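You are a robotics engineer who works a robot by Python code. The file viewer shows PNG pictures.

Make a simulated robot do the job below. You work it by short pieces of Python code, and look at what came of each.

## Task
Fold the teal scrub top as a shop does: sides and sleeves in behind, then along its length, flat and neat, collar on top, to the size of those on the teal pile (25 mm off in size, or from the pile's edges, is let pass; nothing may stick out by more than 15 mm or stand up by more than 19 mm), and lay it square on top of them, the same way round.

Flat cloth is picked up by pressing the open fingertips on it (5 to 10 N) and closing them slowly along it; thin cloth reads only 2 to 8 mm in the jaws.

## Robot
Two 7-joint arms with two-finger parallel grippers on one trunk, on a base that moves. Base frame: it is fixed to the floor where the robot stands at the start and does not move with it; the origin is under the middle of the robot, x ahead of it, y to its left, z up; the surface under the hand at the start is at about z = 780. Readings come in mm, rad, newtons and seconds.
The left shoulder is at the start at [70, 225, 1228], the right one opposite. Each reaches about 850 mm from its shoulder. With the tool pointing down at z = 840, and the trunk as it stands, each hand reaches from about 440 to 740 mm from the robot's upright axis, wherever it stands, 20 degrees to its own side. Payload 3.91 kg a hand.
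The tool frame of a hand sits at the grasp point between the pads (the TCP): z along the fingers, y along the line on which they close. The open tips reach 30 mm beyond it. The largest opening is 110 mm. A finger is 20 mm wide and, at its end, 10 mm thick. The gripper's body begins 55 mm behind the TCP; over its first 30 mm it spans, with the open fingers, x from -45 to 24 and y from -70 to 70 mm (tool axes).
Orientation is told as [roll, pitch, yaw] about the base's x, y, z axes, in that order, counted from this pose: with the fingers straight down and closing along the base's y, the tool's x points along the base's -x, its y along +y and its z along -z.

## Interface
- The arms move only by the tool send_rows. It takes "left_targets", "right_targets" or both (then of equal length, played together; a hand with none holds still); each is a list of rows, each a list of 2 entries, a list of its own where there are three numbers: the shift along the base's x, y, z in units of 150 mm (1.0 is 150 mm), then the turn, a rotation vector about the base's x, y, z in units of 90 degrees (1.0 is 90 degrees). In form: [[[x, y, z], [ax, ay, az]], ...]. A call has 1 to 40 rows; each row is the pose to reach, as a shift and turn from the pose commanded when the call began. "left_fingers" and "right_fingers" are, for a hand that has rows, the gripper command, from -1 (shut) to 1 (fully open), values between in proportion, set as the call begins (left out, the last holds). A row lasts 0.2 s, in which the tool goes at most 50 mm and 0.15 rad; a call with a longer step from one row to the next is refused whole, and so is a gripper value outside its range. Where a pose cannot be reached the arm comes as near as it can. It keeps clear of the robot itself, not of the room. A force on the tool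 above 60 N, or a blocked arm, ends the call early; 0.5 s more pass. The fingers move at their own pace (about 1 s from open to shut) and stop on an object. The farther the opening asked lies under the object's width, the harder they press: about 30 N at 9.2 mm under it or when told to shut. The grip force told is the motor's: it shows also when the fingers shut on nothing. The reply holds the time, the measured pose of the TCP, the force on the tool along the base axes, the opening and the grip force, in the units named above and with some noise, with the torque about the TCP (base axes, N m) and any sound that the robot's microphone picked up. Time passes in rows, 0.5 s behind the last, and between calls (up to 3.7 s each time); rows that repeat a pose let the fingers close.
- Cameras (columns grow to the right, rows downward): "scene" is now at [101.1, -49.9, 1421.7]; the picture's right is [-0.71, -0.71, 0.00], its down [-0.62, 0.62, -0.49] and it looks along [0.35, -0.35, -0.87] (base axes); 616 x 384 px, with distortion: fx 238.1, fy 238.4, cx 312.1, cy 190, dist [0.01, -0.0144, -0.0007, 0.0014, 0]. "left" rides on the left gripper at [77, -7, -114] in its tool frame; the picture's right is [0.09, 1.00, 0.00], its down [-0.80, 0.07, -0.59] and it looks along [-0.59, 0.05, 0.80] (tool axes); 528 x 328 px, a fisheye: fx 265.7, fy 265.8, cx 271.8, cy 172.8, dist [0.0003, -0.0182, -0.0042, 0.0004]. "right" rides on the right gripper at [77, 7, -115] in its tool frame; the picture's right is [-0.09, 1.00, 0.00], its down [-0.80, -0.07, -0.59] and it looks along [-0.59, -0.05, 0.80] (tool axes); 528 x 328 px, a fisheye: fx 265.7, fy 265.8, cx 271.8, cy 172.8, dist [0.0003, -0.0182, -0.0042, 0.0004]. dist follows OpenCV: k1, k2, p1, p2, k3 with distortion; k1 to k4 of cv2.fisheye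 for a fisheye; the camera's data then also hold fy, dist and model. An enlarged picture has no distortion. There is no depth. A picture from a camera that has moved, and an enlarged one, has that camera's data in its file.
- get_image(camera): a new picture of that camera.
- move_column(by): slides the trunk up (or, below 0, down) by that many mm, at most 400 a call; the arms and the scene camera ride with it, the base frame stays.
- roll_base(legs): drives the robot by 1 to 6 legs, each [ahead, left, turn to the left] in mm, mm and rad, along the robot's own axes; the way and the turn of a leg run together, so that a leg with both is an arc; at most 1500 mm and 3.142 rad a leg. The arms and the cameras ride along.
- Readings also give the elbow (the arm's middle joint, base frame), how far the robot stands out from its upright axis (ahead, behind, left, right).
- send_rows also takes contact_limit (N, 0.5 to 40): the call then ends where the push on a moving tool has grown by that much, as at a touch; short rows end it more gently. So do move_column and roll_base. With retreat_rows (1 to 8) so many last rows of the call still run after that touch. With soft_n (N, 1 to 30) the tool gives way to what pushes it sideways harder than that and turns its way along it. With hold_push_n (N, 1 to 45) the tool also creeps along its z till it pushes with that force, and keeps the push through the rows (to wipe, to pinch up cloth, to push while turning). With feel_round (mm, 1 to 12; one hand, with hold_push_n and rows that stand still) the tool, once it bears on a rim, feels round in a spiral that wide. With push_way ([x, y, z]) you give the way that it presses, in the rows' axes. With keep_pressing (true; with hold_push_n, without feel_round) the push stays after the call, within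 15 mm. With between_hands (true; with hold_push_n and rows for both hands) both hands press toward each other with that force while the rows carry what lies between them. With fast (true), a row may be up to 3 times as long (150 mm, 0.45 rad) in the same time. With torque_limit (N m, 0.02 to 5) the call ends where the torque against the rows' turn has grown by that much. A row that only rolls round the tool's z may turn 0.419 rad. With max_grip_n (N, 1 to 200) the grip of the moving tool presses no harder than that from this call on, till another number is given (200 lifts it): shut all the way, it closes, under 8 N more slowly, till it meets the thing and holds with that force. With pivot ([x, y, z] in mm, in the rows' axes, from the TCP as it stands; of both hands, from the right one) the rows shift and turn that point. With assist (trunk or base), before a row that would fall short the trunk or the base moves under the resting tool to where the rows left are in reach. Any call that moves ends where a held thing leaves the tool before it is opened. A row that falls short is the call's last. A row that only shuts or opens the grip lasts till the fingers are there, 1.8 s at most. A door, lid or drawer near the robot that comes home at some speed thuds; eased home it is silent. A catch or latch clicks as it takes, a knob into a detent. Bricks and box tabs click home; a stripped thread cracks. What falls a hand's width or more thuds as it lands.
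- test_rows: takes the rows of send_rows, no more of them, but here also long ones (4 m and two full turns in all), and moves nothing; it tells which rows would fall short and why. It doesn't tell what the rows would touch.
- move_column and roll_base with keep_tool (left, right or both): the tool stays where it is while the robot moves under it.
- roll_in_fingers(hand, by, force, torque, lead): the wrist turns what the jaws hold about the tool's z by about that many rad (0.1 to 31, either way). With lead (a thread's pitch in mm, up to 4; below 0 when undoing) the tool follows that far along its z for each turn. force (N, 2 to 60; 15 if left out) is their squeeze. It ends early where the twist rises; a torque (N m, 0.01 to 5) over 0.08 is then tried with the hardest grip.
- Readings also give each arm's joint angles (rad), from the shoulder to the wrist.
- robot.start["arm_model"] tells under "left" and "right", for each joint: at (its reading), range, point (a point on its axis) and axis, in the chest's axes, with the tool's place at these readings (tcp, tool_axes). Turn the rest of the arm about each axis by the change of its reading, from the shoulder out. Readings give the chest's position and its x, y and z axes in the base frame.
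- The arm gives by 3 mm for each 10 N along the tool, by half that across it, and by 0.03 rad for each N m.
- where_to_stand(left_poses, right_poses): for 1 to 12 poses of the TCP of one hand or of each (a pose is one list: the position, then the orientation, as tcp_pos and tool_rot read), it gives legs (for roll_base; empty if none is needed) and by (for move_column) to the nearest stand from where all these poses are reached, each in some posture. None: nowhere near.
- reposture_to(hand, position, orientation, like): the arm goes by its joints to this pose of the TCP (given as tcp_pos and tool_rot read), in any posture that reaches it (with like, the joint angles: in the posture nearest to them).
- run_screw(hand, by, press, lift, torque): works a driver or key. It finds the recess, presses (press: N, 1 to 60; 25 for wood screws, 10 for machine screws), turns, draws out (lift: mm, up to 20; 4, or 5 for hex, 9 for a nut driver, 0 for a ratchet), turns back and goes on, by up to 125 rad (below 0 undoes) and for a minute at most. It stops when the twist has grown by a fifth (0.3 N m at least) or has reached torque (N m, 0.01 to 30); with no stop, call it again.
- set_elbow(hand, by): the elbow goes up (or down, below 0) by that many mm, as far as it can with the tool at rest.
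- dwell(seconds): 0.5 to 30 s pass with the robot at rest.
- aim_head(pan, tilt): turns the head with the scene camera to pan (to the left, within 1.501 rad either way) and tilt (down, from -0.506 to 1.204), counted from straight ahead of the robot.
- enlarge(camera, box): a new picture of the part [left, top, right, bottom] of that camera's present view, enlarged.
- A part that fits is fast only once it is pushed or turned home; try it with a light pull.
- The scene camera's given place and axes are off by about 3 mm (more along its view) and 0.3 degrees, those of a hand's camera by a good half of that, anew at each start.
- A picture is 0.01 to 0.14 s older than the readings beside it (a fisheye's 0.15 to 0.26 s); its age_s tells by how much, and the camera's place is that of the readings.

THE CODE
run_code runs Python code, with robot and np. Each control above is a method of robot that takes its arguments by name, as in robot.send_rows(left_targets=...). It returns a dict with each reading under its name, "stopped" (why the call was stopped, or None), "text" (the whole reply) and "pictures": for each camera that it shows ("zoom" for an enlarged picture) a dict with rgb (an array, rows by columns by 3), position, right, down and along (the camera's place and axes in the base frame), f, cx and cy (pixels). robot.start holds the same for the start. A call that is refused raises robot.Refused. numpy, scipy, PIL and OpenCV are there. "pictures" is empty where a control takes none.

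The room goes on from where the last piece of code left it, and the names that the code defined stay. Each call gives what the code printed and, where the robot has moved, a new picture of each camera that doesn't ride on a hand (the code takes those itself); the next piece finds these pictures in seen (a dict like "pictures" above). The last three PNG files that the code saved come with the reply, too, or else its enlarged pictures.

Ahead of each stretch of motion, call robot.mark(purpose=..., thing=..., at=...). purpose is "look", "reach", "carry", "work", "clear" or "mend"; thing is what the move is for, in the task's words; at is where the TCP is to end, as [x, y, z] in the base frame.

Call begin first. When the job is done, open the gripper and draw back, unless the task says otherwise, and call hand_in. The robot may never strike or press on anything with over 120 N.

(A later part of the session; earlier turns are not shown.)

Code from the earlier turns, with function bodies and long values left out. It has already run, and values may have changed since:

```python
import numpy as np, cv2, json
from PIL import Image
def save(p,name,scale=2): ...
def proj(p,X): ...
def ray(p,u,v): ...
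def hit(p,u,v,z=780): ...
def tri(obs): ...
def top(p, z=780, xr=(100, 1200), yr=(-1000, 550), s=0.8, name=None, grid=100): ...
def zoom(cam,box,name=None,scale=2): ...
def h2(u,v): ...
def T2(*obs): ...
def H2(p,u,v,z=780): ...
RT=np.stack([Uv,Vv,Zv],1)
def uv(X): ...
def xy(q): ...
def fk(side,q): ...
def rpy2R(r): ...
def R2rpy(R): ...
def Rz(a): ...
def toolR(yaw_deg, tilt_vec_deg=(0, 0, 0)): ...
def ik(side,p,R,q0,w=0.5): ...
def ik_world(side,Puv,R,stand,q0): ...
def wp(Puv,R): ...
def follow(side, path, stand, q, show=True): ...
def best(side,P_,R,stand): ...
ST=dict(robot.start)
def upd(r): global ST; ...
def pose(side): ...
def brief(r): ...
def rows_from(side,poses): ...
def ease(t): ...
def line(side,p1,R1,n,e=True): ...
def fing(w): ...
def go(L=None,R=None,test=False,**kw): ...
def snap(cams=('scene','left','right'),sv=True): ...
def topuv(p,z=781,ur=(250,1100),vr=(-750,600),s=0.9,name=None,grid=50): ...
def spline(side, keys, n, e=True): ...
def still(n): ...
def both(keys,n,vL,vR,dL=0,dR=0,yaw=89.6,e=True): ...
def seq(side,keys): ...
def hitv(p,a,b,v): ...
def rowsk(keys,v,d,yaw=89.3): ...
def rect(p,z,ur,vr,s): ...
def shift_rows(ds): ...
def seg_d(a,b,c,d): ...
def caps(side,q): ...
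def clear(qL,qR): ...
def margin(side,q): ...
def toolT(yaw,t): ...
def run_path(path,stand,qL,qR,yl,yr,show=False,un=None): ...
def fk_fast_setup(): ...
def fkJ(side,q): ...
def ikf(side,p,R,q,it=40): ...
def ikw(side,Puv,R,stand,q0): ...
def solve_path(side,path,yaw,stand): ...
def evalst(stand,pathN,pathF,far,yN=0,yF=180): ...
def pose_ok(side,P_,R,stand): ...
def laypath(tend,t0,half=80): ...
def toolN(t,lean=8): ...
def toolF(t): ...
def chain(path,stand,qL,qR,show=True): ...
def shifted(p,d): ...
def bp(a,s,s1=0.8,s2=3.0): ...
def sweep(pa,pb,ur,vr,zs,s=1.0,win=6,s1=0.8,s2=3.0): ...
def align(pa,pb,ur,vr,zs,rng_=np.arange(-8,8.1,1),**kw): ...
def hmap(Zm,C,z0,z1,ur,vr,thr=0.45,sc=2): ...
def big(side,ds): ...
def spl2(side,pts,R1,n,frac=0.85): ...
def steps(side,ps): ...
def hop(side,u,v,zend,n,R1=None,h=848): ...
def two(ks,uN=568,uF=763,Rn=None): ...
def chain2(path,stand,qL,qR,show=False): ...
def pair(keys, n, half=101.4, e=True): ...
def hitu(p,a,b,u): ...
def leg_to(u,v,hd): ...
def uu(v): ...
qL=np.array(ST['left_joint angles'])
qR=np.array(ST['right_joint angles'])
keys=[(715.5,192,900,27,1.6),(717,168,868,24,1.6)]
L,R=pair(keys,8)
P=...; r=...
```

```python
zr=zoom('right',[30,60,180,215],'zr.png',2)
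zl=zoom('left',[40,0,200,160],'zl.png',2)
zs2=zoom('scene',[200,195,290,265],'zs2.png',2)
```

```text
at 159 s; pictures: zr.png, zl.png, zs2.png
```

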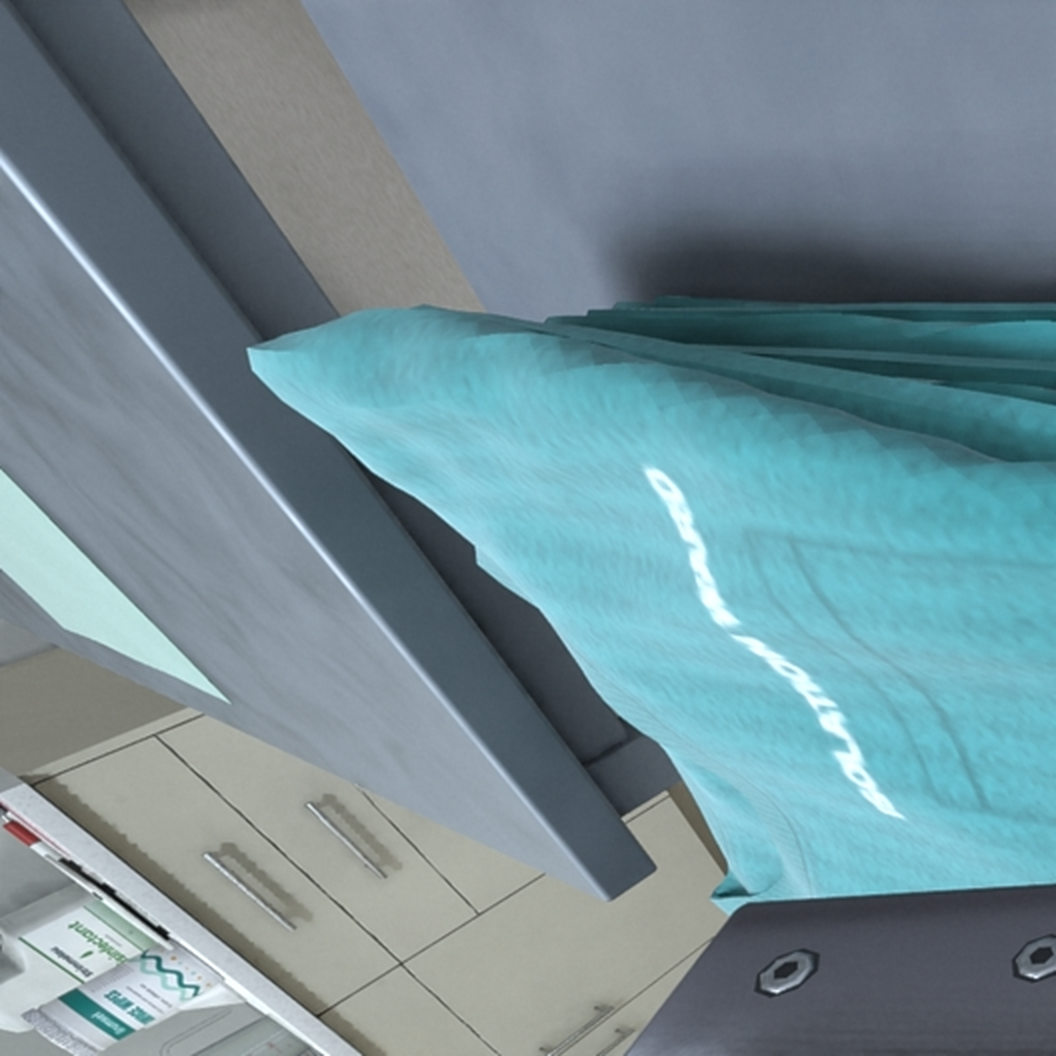

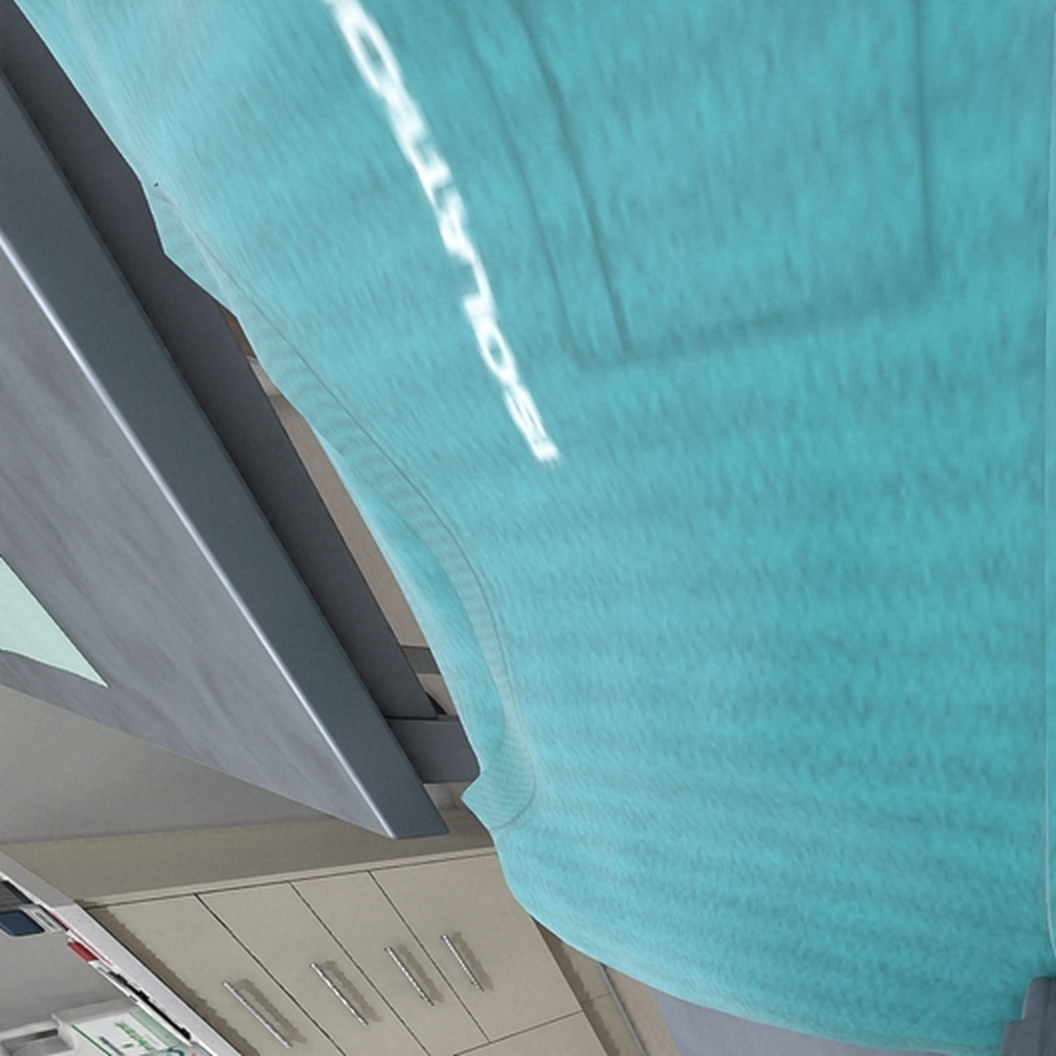

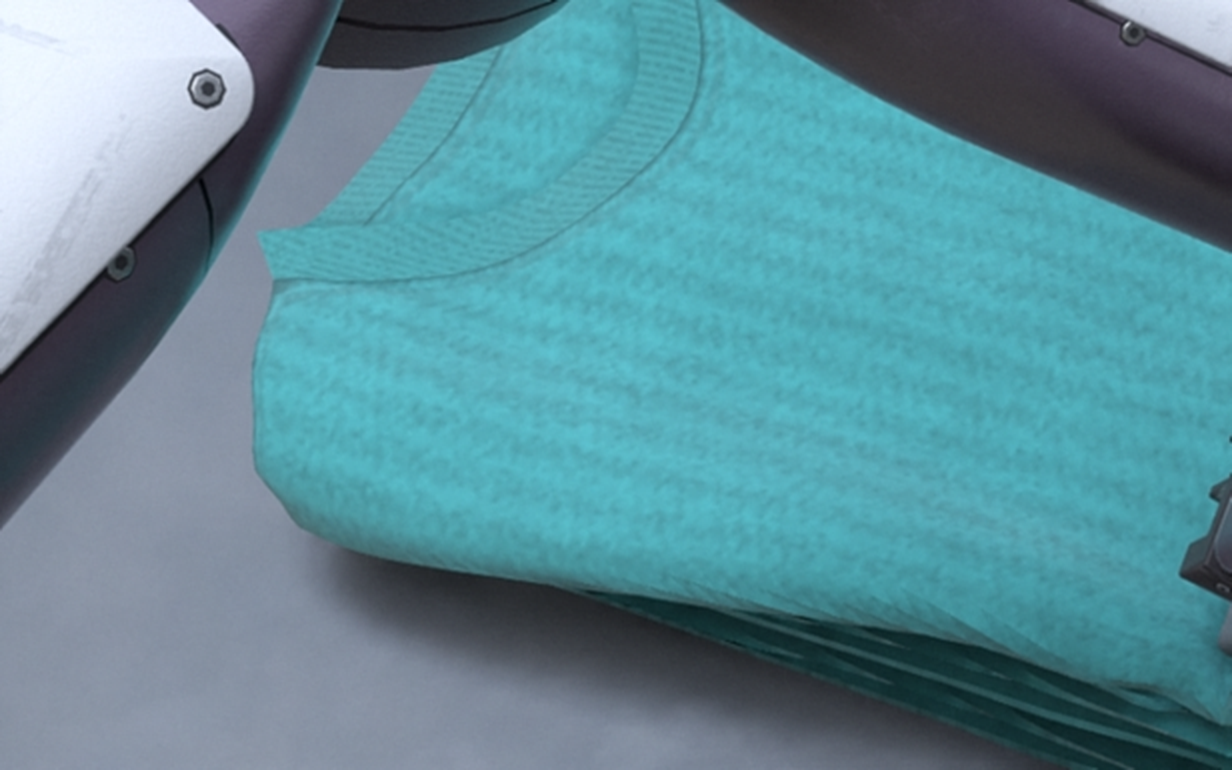

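```python
X,e=T2((zs2,258,233),(zl,462,797),(zr,712,898)); print('near tip',uv(X).round(),e)
X,e=T2((zs2,258,233),(zl,462,797)); print('near tip',uv(X).round(),e)
X,e=T2((zs2,273,282),(zl,495,830)); print('near seam',uv(X).round(),e)
X,e=T2((zl,548,460),(zr,897,818)); print('I',uv(X).round(),e)
X,e=T2((zl,157,184),(zr,476,548)); print('far seam?',uv(X).round(),e)
for z in (850,860,870,880): print(z,'near sh',uv(H2(zs2,256,468,z)).round(),uv(H2(zs2,300,525,z)).round(),uv(H2(zs2,430,568,z)).round(),uv(H2(zs2,700,605,z)).round())
for v in (470,480,490,500): print('far sh',hitv(zr,247,349,v).round(),hitv(zr,420,306,v).round())
zl2=zoom('left',[0,0,130,130],'zl2.png',2)
save(P['left'],'left.png')
```

```text
near tip [625. 512. 854.] [2.8 1.7 4.3]
near tip [624. 509. 854.] [0.4 0.4]
near seam [611. 497. 853.] [0.3 0.3]
I [728. 346. 857.] [1.2 1.2]
far seam? [786. 512. 849.] [3.9 3.9]
850 near sh [560. 471. 850.] [549. 450. 850.] [551. 409. 850.] [567. 333. 850.]
860 near sh [558. 465. 860.] [547. 445. 860.] [549. 404. 860.] [565. 329. 860.]
870 near sh [555. 460. 870.] [545. 439. 870.] [547. 400. 870.] [562. 326. 870.]
880 near sh [553. 454. 880.] [543. 434. 880.] [545. 395. 880.] [560. 322. 880.]
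far sh [856. 470. 881.] [858. 470. 844.]
far sh [855. 480. 878.] [857. 480. 840.]
far sh [854. 490. 875.] [856. 490. 837.]
far sh [853. 500. 872.] [854. 500. 833.]
at 159 s; pictures: zl2.png, left.png
```

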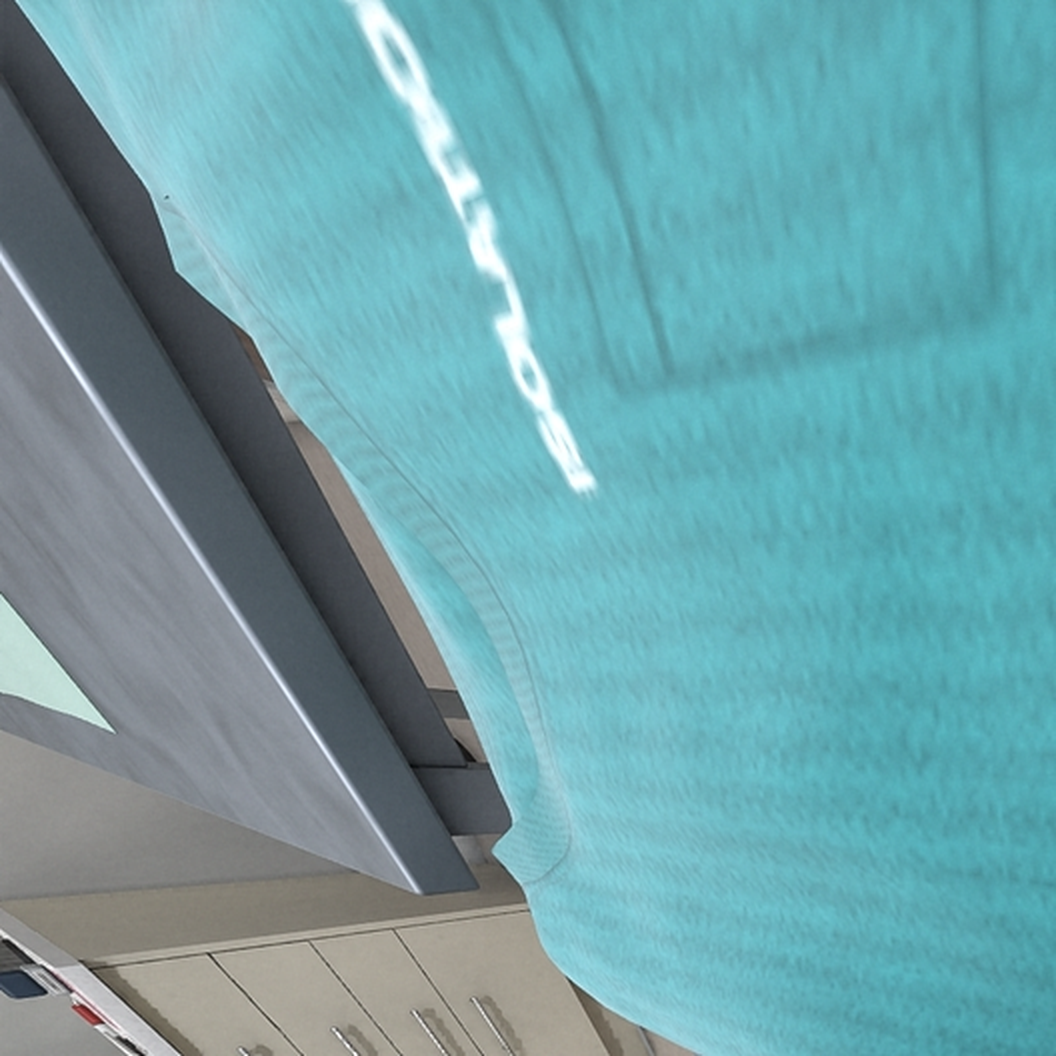

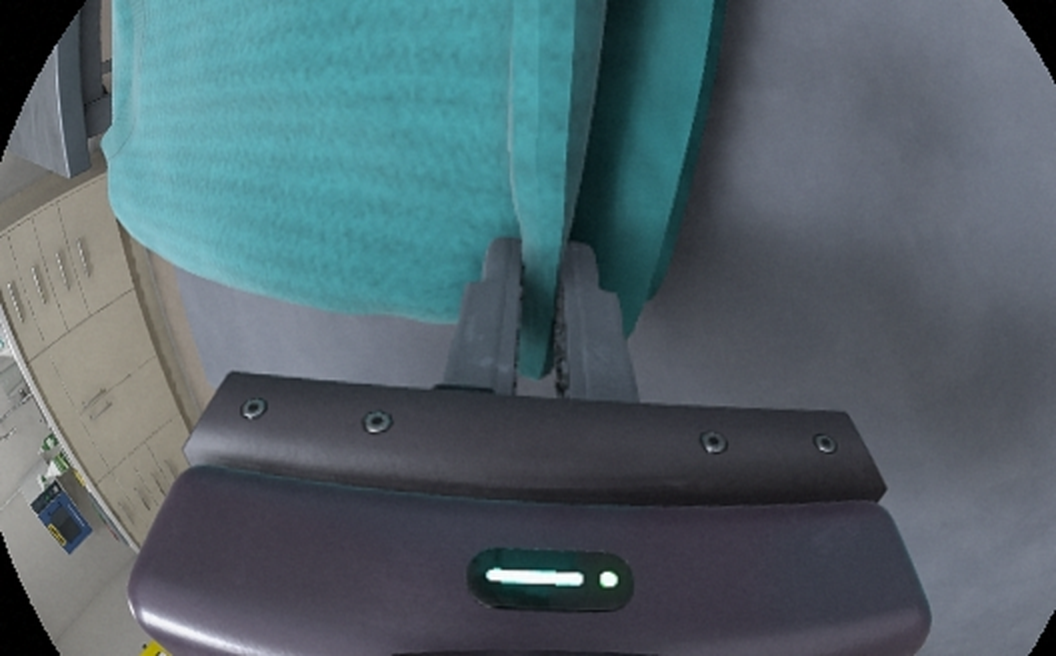

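```python
robot.mark(purpose="clear",thing="teal scrub top",at=list(map(float,xy([718,118,915]))))
def both(keys,half=101.4):
    L=[];R=[]
    for uc,v,z,t,a in keys:
        Ra=Rz(np.radians(a)); Rt=RT@Ra@RT.T@toolT(180,t)
        L.append((xy(np.array([uc,v,z])+Ra@np.array([-half,0,0])),Rt)); R.append((xy(np.array([uc,v,z])+Ra@np.array([half,0,0])),Rt))
    return L,R
keys=[(717,172.5,880,24.8,1.5),(717,172,885,24.5,1.5),(717,170,887,24,1.5),(717,165,886,23,1.5),(717,155,883,21.5,1.5),(717,143,881,20,1.5),(717.5,131,882,18,1.5),(718,122,890,16,1.5),(718,118,904,14,1.5),(718,118,915,13,1.5)]
L,R=both(keys); r=go(L,R,test=True)
if 'every row' in r['text']:
    r=go(L,R,left_fingers=fing(44),right_fingers=fing(44))
    P=snap(['scene','left','right'],sv=False)
    zs=zoom('scene',[180,140,360,280],'zs.png',2)
    save(P['left'],'left.png'); save(P['right'],'right.png')
```

```text
every row is in reach
t 161.8 stopped None
  left uvz [616.5 110.8 909.8] rpy [ -11.7   -0.1 -178.4] F [-0.8  0.7 -0.7] w 43.7 gf 0.0 q [ 1.44 -0.2  -2.12  1.52 -1.24 -0.14 -0.13] el [ 573.  299. 1316.]
  right uvz [818.9 115.6 908.5] rpy [ -12.1   -0.2 -178.5] F [ 0.3 -0.5  2.8] w 44.3 gf 0.1 q [ 1.45  0.46 -2.06  1.38 -0.81  0.05 -0.3 ] el [ 728. -168. 1321.]
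  chest [ 294.5   38.8 1364.2] base [283.8, -25.7, 0.126] out [620.0, 260.0, 290.0, 420.0]
at 162 s; pictures: scene, zs.png, left.png, right.png
```

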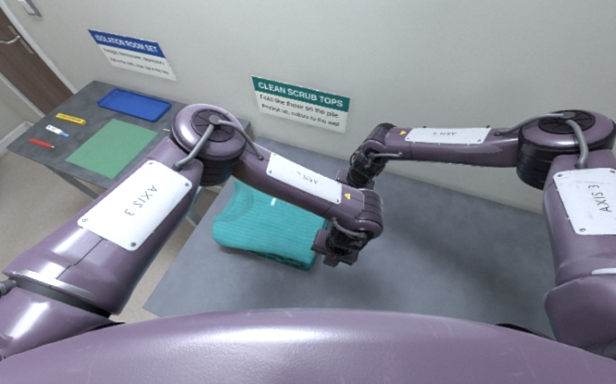

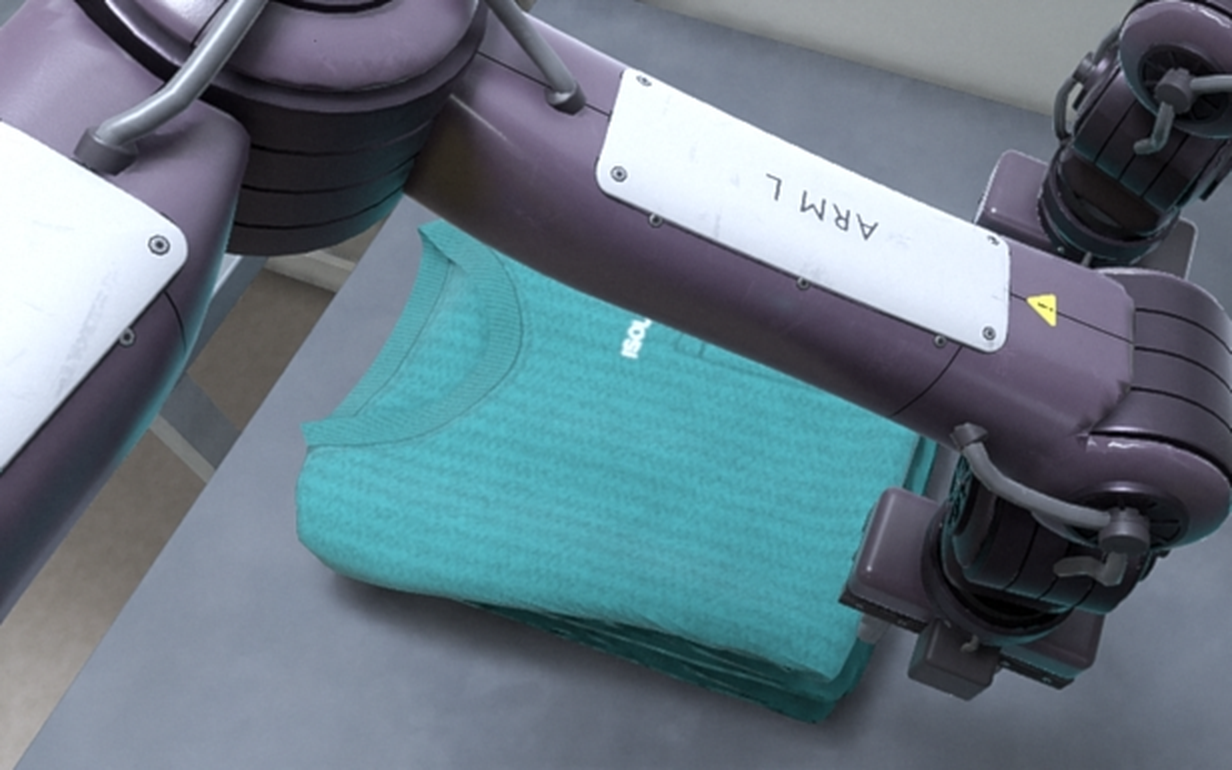

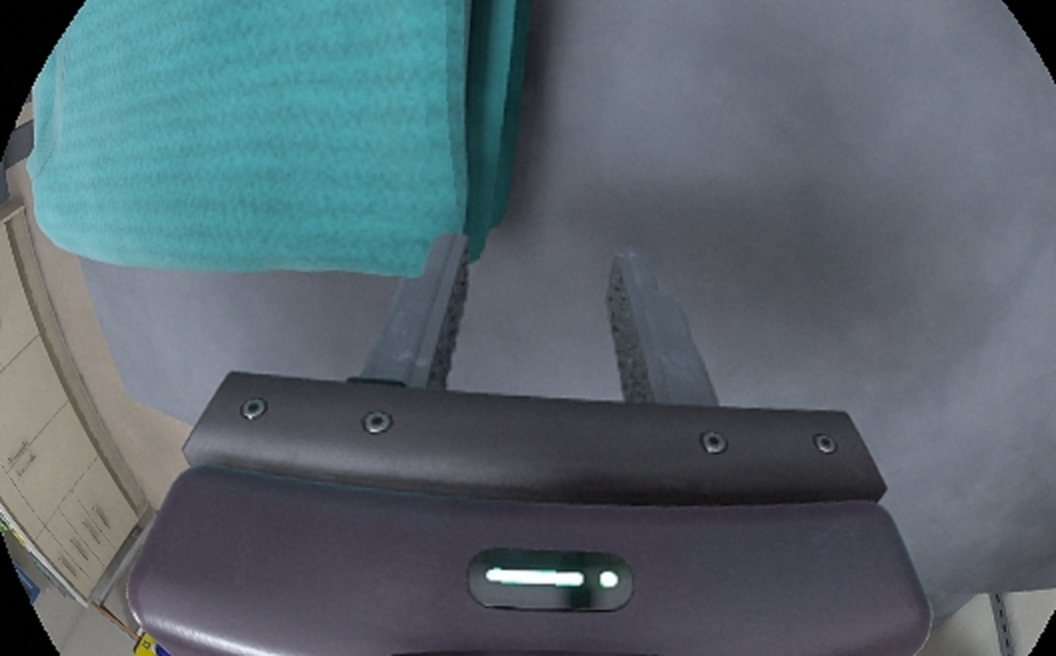

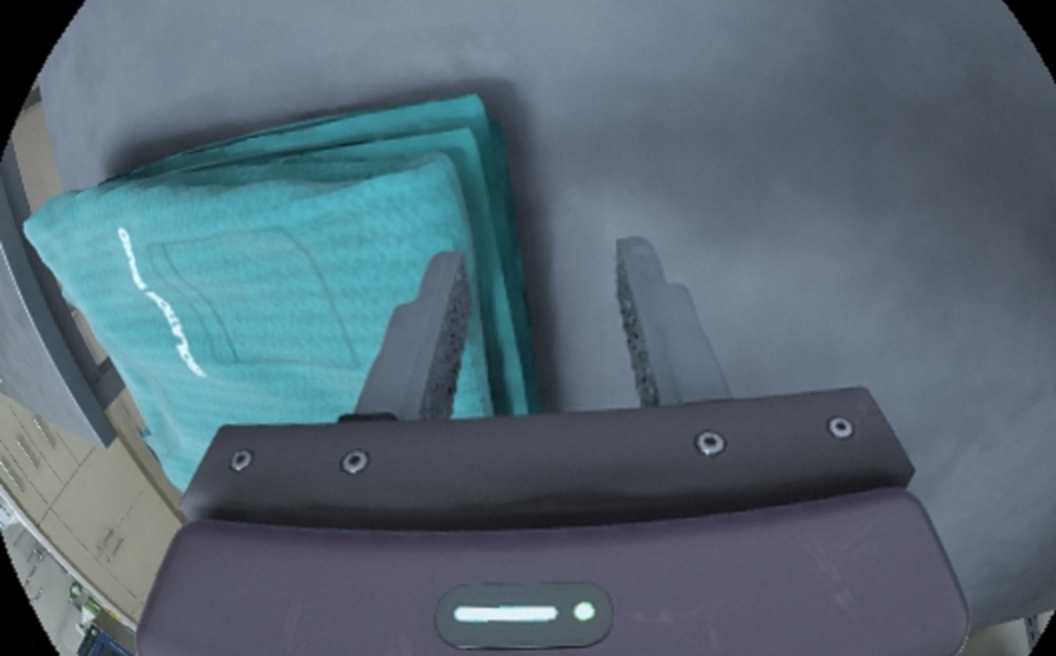

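```python
zr=zoom('right',[5,40,270,260],'zr.png',2)
zr2=zoom('right',[5,70,110,170],'zr2.png',2)
zs2=zoom('scene',[205,200,325,280],'zs2.png',2)
```

```text
at 162 s; pictures: zr.png, zr2.png, zs2.png
```

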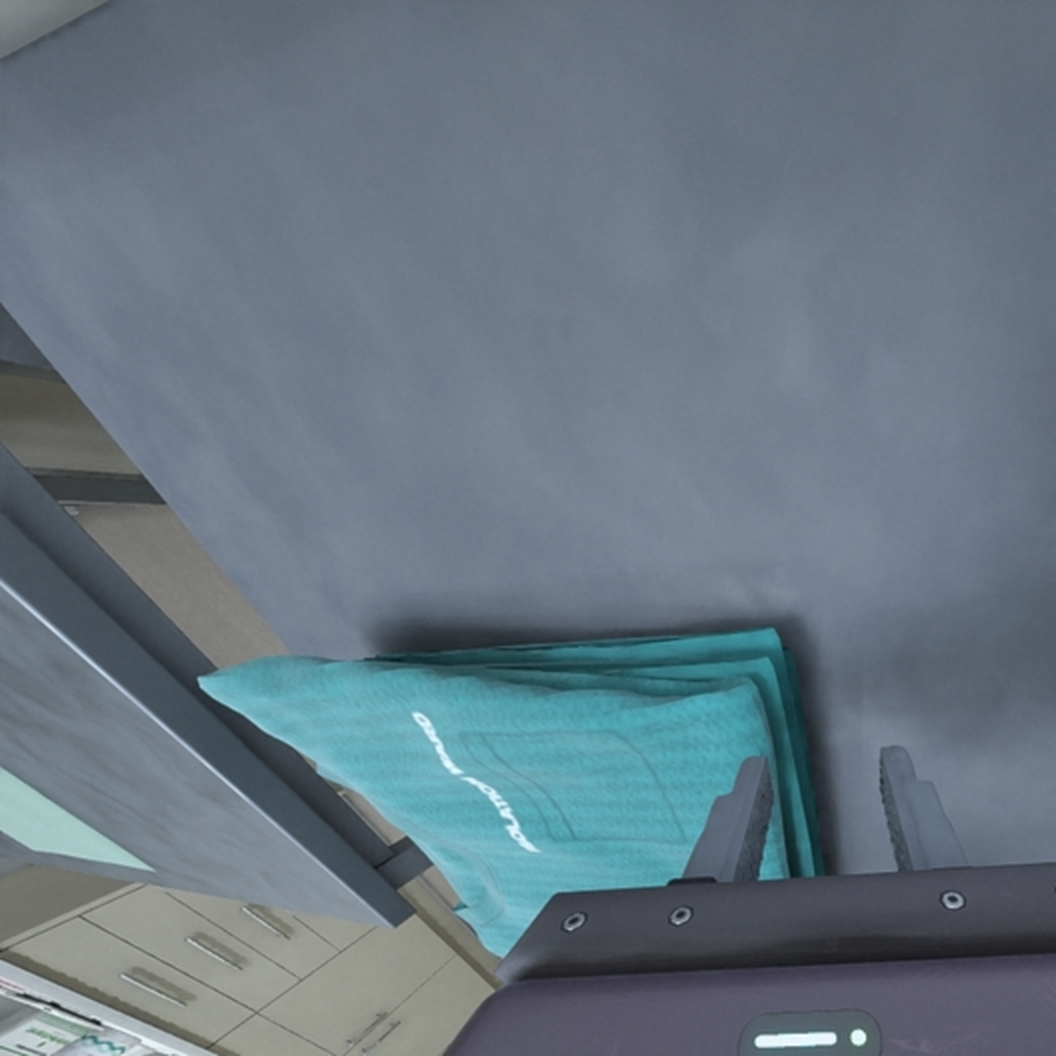

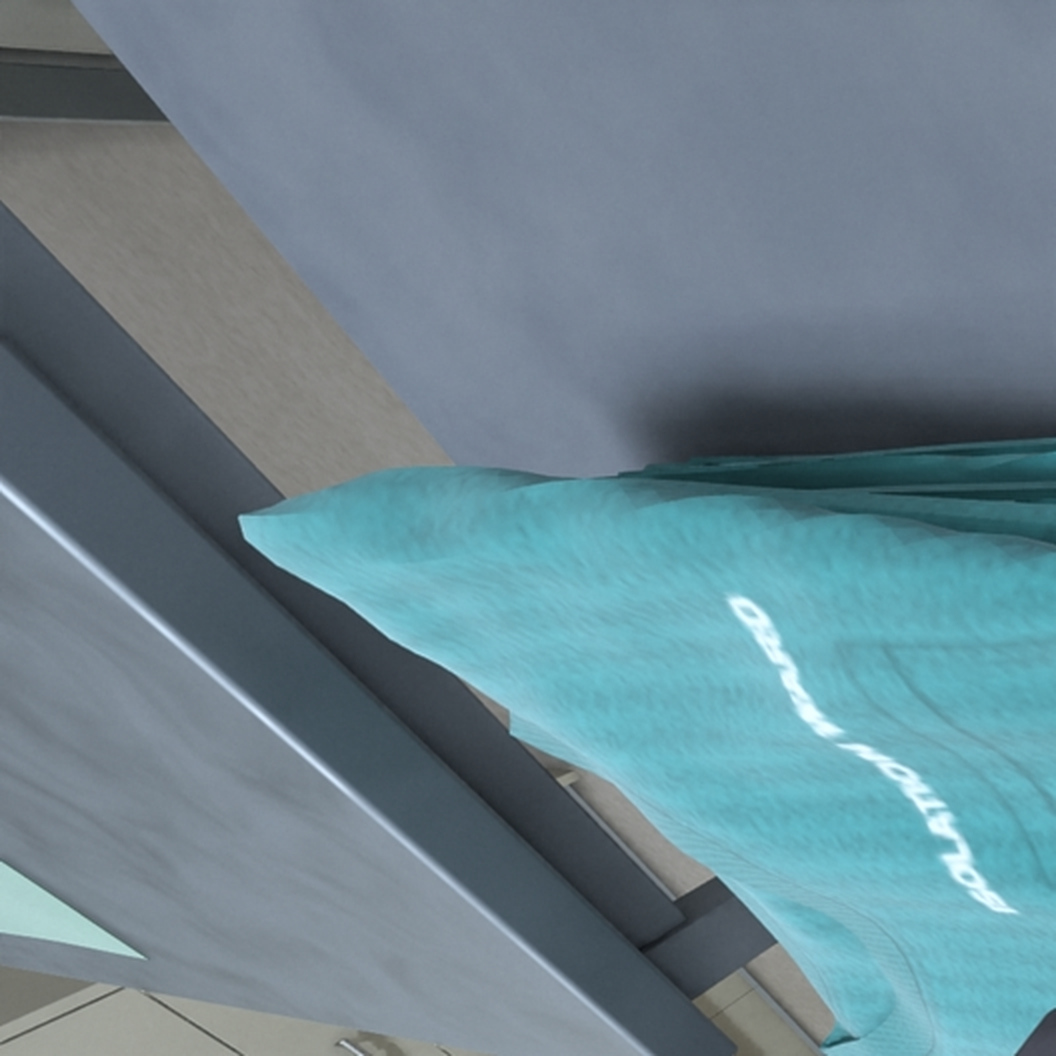

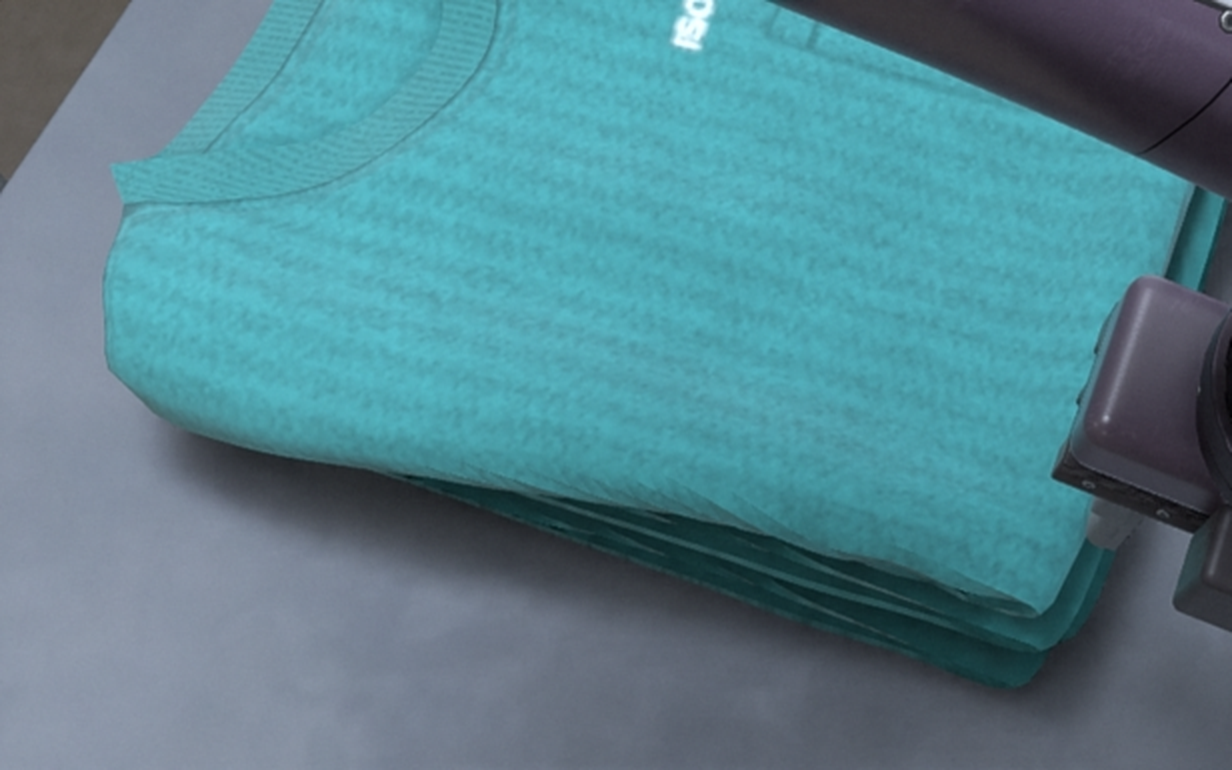

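```python
import os,glob
print(sorted(glob.glob('*.png')))
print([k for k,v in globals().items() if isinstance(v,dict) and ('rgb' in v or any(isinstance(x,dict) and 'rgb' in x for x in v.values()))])
p0=robot.start['pictures']['scene']
topuv(p0,781,(250,1100),(-750,250),1.0,'start.png')
```

```text
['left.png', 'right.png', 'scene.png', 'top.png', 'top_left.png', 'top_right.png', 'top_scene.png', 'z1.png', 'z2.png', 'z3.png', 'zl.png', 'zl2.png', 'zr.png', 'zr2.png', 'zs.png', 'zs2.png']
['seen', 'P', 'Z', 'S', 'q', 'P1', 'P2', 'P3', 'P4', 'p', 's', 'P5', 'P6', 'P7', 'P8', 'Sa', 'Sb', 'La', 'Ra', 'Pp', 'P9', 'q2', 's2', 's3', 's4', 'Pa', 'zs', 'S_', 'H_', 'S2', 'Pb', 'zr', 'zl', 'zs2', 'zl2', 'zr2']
at 162 s; pictures: start.png
```

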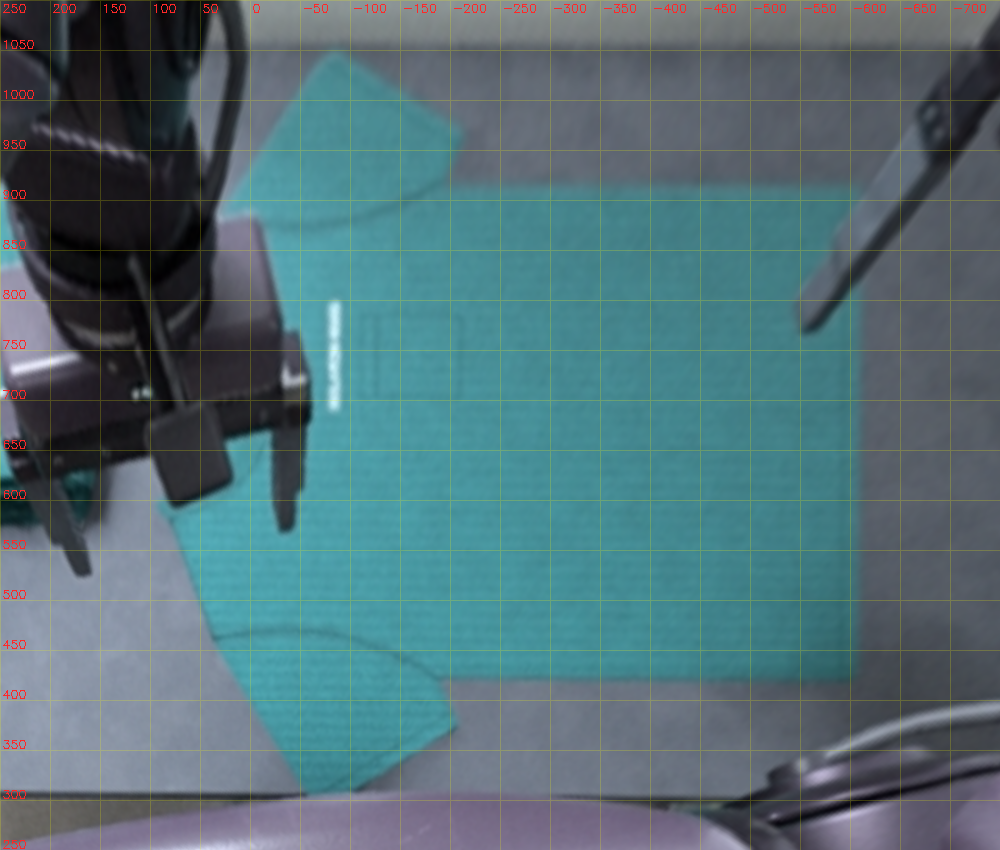

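```python
ps=P['scene']
def toolE(e,rho,yaw=0):
    e=np.radians(e); z=np.array([0,-np.cos(e),-np.sin(e)]); x=np.array([0,-np.sin(e),np.cos(e)]); M=np.c_[x,np.cross(z,x),z]
    return RT@Rz(np.radians(yaw))@M@Rz(np.radians(rho))
print(np.round(RT.T@toolT(180,0),2)); print(np.round(RT.T@toolE(90,-90),2))
# tape dispenser
print('disp',uv(hit(ps,190,131,790)).round(), uv(hit(ps,180,133,790)).round(), uv(hit(ps,205,122,790)).round())
qL=np.array(ST['left_joint angles']); qR=np.array(ST['right_joint angles'])
for stand in [(294,39,19.8,1364),(294,39,19.8,1200),(294,150,19.8,1200),(294,220,10,1200),(294,220,0,1200)]:
    print(stand); q=qL
    for P_,R_ in [([600,300,950],toolE(90,-90)),([590,450,950],toolE(70,-60)),([570,540,920],toolE(40,-30)),([555,530,875],toolE(20,0)),([555,480,860],toolE(20,0)),([580,480,855],toolE(20,45)),([600,480,855],toolE(20,90)),([700,560,900],toolE(20,40)),([850,530,875],toolE(20,0)),([850,480,865],toolE(20,0)),([810,480,855],toolE(20,-90))]:
        q,e=ikw('left',P_,R_,stand,q); print('  ',P_,round(e),q)
```

```text
[[ 1. -0.  0.]
 [-0. -1.  0.]
 [ 0.  0. -1.]]
[[ 1. -0. -0.]
 [-0. -1. -0.]
 [ 0.  0. -1.]]
disp [982. 880. 790.] [956. 915. 790.] [1056.  849.  790.]
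(294, 39, 19.8, 1364)
   [600, 300, 950] 0 [ 1.66  0.56 -2.23  1.95 -0.97 -0.14 -0.6 ]
   [590, 450, 950] 0 [ 1.79  0.97 -2.46  1.7  -0.74  0.37 -1.72]
   [570, 540, 920] 0 [ 1.43  0.85 -2.5   0.97 -0.47  1.29 -2.47]
   [555, 530, 875] 3 [ 0.81  0.56 -2.13  0.14  0.    1.9  -2.67]
   [555, 480, 860] 0 [ 0.92  0.69 -2.19  0.58  0.01  1.64 -2.66]
   [580, 480, 855] 5 [ 0.71  0.47 -1.93  0.1   0.52  1.87 -2.93]
   [600, 480, 855] 42 [ 0.66  0.47 -1.71  0.1   1.27  1.94 -2.93]
   [700, 560, 900] 62 [ 0.89  0.4  -2.02  0.1   0.24  1.85 -2.93]
   [850, 530, 875] 166 [ 1.08  0.35 -2.1   0.14 -0.1   1.45 -2.42]
   [850, 480, 865] 159 [ 1.05  0.29 -2.08  0.13 -0.1   1.45 -2.41]
   [810, 480, 855] 105 [ 1.03  0.34 -2.09  0.21 -0.14  1.44 -0.92]
(294, 39, 19.8, 1200)
   [600, 300, 950] 0 [ 1.93  0.71 -1.93  2.16 -1.33  0.16 -0.49]
   [590, 450, 950] 0 [ 1.98  1.18 -2.07  1.87 -1.3   0.44 -1.75]
   [570, 540, 920] 0 [ 1.88  1.   -2.46  1.2  -1.29  1.23 -2.93]
   [555, 530, 875] 19 [ 1.58  1.   -2.5   1.08 -0.48  1.65 -2.93]
   [555, 480, 860] 5 [ 1.63  1.03 -2.5   1.28 -0.53  1.48 -2.93]
   [580, 480, 855] 0 [ 1.36  0.95 -2.5   1.04  1.09  1.56 -2.32]
   [600, 480, 855] 0 [ 1.18  0.9  -2.22  0.89  1.23  1.67 -2.89]
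   [700, 560, 900] 9 [ 1.28  0.63 -2.15  0.36  0.07  1.94 -2.93]
   [850, 530, 875] 76 [ 1.27  0.38 -2.09  0.17 -0.03  1.69 -2.2 ]
   [850, 480, 865] 57 [ 1.15  0.18 -2.05  0.1   0.01  1.82 -2.16]
   [810, 480, 855] 38 [ 1.21  0.37 -2.09  0.21 -0.    1.74 -0.64]
(294, 150, 19.8, 1200)
   [600, 300, 950] 0 [ 1.83  0.37 -1.77  2.12 -1.36  0.15 -0.18]
   [590, 450, 950] 0 [ 1.84  1.08 -1.89  2.11 -1.22  0.34 -1.38]
   [570, 540, 920] 0 [ 1.73  1.24 -2.05  1.68 -1.14  0.88 -2.48]
   [555, 530, 875] 0 [ 1.66  1.13 -2.37  1.52 -0.66  1.29 -2.93]
   [555, 480, 860] 0 [ 1.53  1.15 -2.25  1.64 -0.57  1.14 -2.83]
   [580, 480, 855] 31 [ 1.49  0.95 -2.5   1.43  0.34  1.33 -2.93]
   [600, 480, 855] 33 [ 1.26  0.74 -2.5   1.03  1.4   1.41 -2.81]
   [700, 560, 900] 0 [ 1.37  0.76 -2.24  0.88  0.78  1.6  -2.26]
   [850, 530, 875] 33 [ 1.25  0.27 -2.06  0.22 -0.    1.68 -2.13]
   [850, 480, 865] 20 [ 1.14  0.05 -2.04  0.1  -0.    1.8  -2.12]
   [810, 480, 855] 0 [ 1.19  0.16 -2.11  0.12 -0.29  1.77 -0.86]
(294, 220, 10, 1200)
   [600, 300, 950] 0 [ 1.79  0.33 -1.72  2.16 -1.4   0.13  0.08]
   [590, 450, 950] 0 [ 1.78  1.22 -1.8   2.34 -1.21  0.23 -1.12]
   [570, 540, 920] 0 [ 1.64  1.57 -1.94  2.01 -1.05  0.72 -2.3 ]
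   [555, 530, 875] 0 [ 1.46  1.47 -2.12  1.81 -0.7   1.05 -2.9 ]
   [555, 480, 860] 0 [ 1.38  1.42 -2.13  1.9  -0.5   0.93 -2.77]
   [580, 480, 855] 52 [ 1.43  1.11 -2.5   1.62  0.37  1.18 -2.93]
   [600, 480, 855] 67 [ 1.19  0.86 -2.5   1.18  1.37  1.32 -2.93]
   [700, 560, 900] 0 [ 1.71  1.05 -2.5   1.41  0.1   1.29 -2.89]
   [850, 530, 875] 0 [ 1.3   0.54 -2.02  0.6  -0.12  1.53 -2.23]
   [850, 480, 865] 0 [ 1.3   0.54 -2.    0.75 -0.14  1.39 -2.23]
   [810, 480, 855] 0 [ 1.25  0.6  -1.76  0.81 -0.88  1.27 -1.31]
(294, 220, 0, 1200)
   [600, 300, 950] 0 [ 1.81  0.53 -1.74  2.31 -1.4   0.12  0.2 ]
   [590, 450, 950] 4 [ 1.34  1.53 -1.34  2.44 -1.31  0.22 -1.15]
   [570, 540, 920] 0 [ 1.16  1.87 -1.57  2.1  -0.95  0.76 -2.33]
   [555, 530, 875] 0 [ 0.98  1.72 -1.76  1.88 -0.61  1.08 -2.93]
   [555, 480, 860] 0 [ 0.99  1.67 -1.83  1.97 -0.45  0.95 -2.82]
   [580, 480, 855] 6 [-1.08  2.15 -0.33  1.89  0.8   0.89 -2.93]
   [600, 480, 855] 107 [-1.08  2.46 -0.53  1.74  1.4   0.84 -2.93]
   [700, 560, 900] 1 [-1.08  1.88  0.2   1.53  0.23  1.27 -2.87]
   [850, 530, 875] 82 [-1.08  2.13  0.27  1.48  0.29  0.98 -1.94]
   [850, 480, 865] 85 [-1.08  2.21  0.26  1.56  0.33  0.84 -1.89]
   [810, 480, 855] 74 [-1.08  2.17  0.2   1.6   0.39  0.88 -0.35]
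at 162 s; pictures: none, as the robot has not moved
```

```python
zl=zoom('left',[60,0,260,160],'zl.png',2)
zl3=zoom('left',[150,0,290,140],None)
zr3=zoom('right',[130,50,270,200],'zr3.png',2)
zs3=zoom('scene',[250,200,330,270],None)
ur=(560,760); vr=(140,420); ZS=np.arange(825,885,1.0)
pa=align(zs3,zl,(600,680),(200,330),ZS)
Zm,C=sweep(pa,zl,ur,vr,ZS)
im=hmap(Zm,C,830,875,ur,vr,sc=3); Image.fromarray(im).save('top.png')
for u in (700,670,640,610,595):
    print(u,[ (int(Zm[ur[1]-u,vr[1]-v]) if C[ur[1]-u,vr[1]-v]>0.45 else 0) for v in (380,350,320,290,260,230,200,185,170,160)])
```

```text
perp 2.0 [0.5  0.5  0.49 0.48 0.48 0.48 0.5  0.49 0.53 0.66 0.7  0.59 0.5  0.49 0.49 0.49 0.49] parallax/mm 0.9771757442163048
700 [0, 0, 857, 857, 856, 852, 856, 860, 866, 856]
670 [0, 861, 862, 861, 858, 857, 858, 860, 0, 851]
640 [857, 858, 858, 858, 857, 858, 858, 859, 0, 0]
610 [862, 0, 868, 0, 0, 0, 866, 864, 862, 0]
595 [867, 869, 871, 873, 873, 0, 0, 0, 0, 0]
at 162 s; pictures: zl.png, zr3.png, top.png
```

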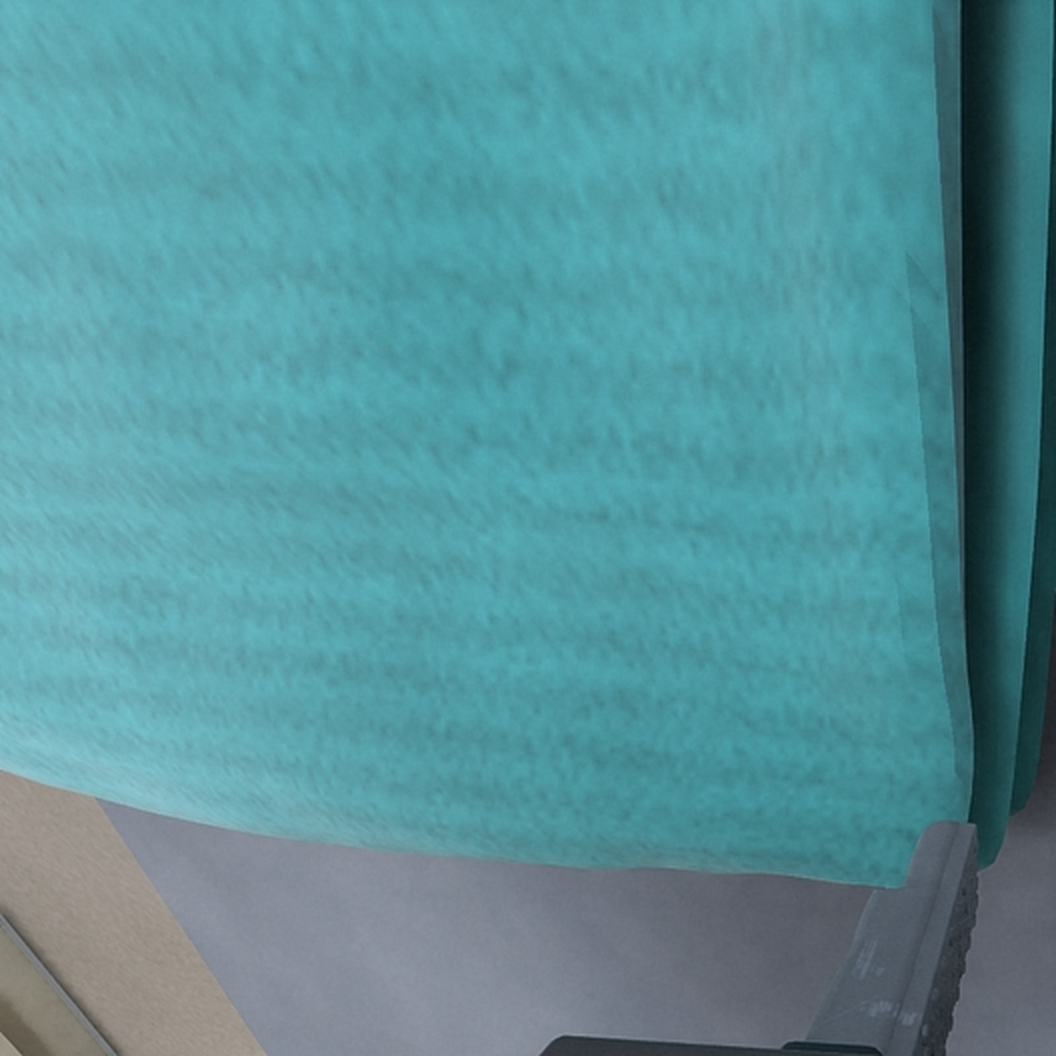

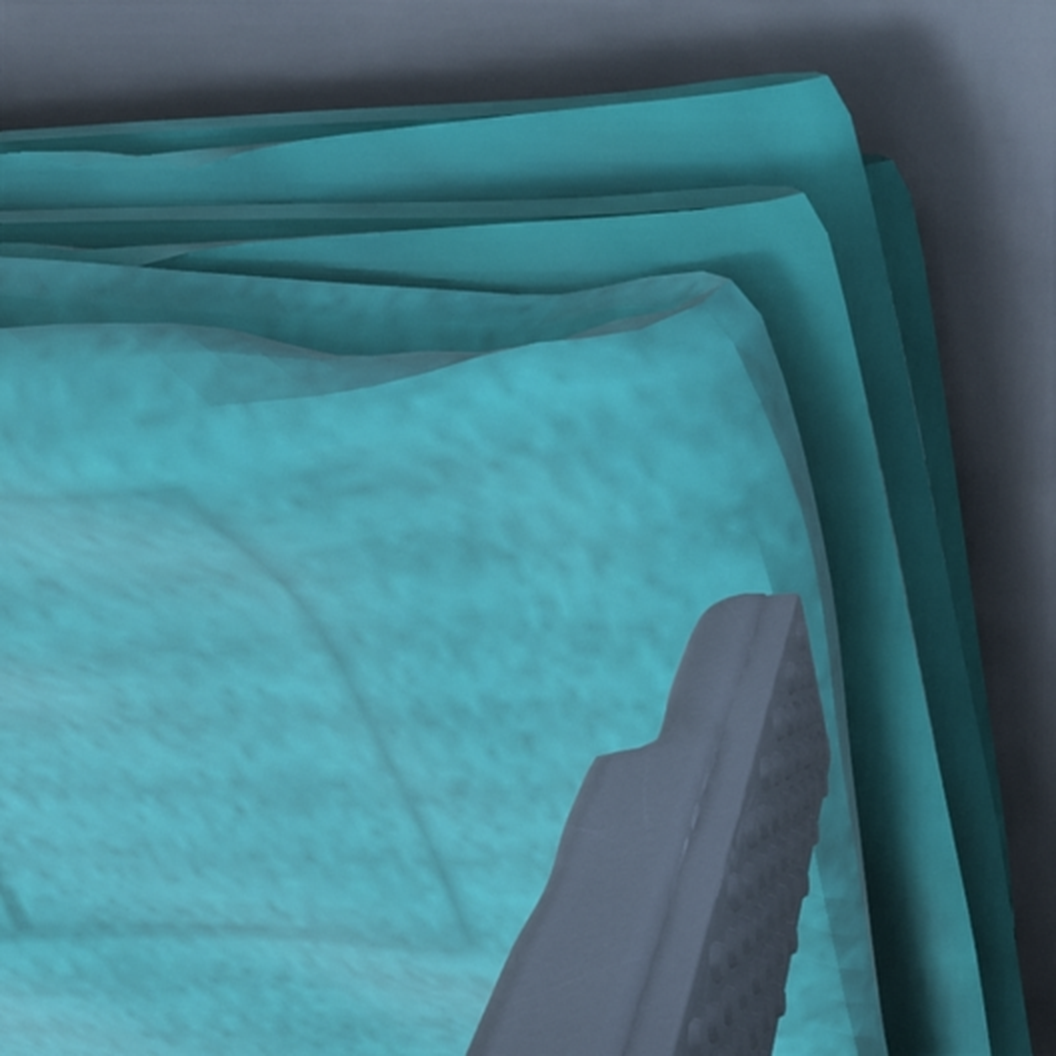

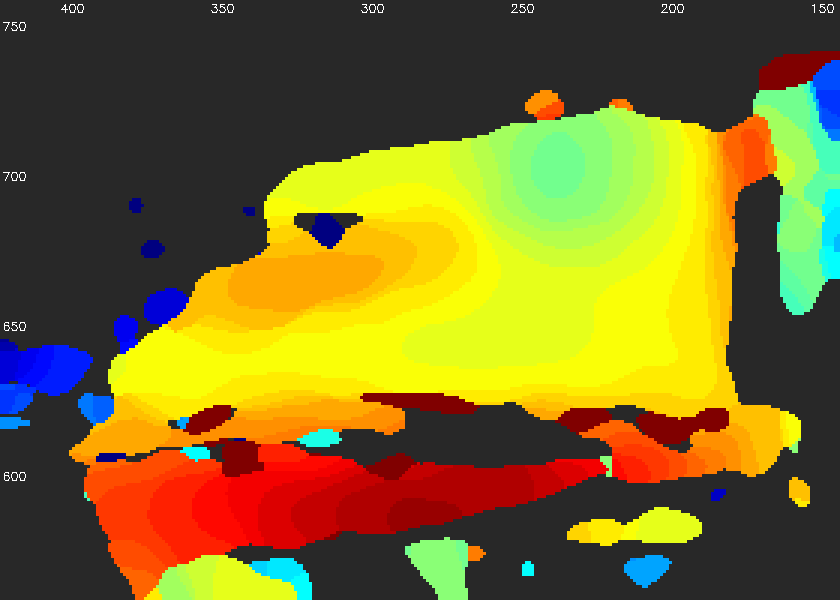

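```python
RP=toolR(181.5)
robot.mark(purpose="work",thing="teal scrub top",at=list(map(float,xy([603,212,870]))))
L=spl2('left',[[612,140,922],[605,195,922],[603,212,905]],RP,6); R=spl2('right',[[822,145,922],[829,200,922],[831,217,905]],RP,6)
print(steps('left',L),steps('right',R))
r=go(L,R,test=True)
if 'every row' in r['text']:
    r=go(L,R,left_fingers=fing(66),right_fingers=fing(66))
    zz=[895,886,879,874,870,866,862]
    L=seq('left',[([603,212,z],RP) for z in zz]); R=seq('right',[([831,217,z],RP) for z in zz])
    r=go(L,R,contact_limit=9)
    P=snap(['scene','left','right'],sv=False); save(P['left'],'left.png'); save(P['right'],'right.png')
```

```text
[27.48  0.05] [27.47  0.05]
every row is in reach
t 164.3 stopped None
  left uvz [603.1 212.2 905.1] rpy [  -0.1    0.2 -178.4] F [-0.3 -0.3 -1.2] w 65.7 gf 0.1 q [ 1.51  0.27 -2.2   1.82 -0.96 -0.21 -0.39] el [ 531.  434. 1336.]
  right uvz [831.6 219.6 905. ] rpy [   0.1    0.1 -178.5] F [-0.2  2.   0.1] w 66.3 gf 0.1 q [ 1.38 -0.12 -2.14  0.69 -1.06  0.27 -0.3 ] el [ 683.   -1. 1298.]
  chest [ 294.2   41.  1364.3] base [283.8, -25.7, 0.126] out [670.0, 260.0, 360.0, 290.0]
t 166.3 stopped stopped in row 5 (right hand): the force on the tool changed by as much as was asked; the commanded pose now lies on the row's line, as far along as the tool got
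  left uvz [603.3 211.8 879.9] rpy [   0.3    0.2 -178.4] F [-1.6  1.   3.4] w 65.7 gf 0.1 q [ 1.46  0.26 -2.22  1.75 -0.91 -0.23 -0.43] el [ 531.  429. 1318.]
  right uvz [831.5 217.7 879.3] rpy [   0.1    0.1 -178.5] F [-0.2  1.9  4.7] w 66.2 gf 0.1 q [ 1.31 -0.18 -2.18  0.57 -1.03  0.3  -0.34] el [ 671.   10. 1278.]
  chest [ 293.4   40.9 1364.1] base [283.8, -25.7, 0.126] out [670.0, 260.0, 360.0, 290.0]
at 166 s; pictures: scene, left.png, right.png
```

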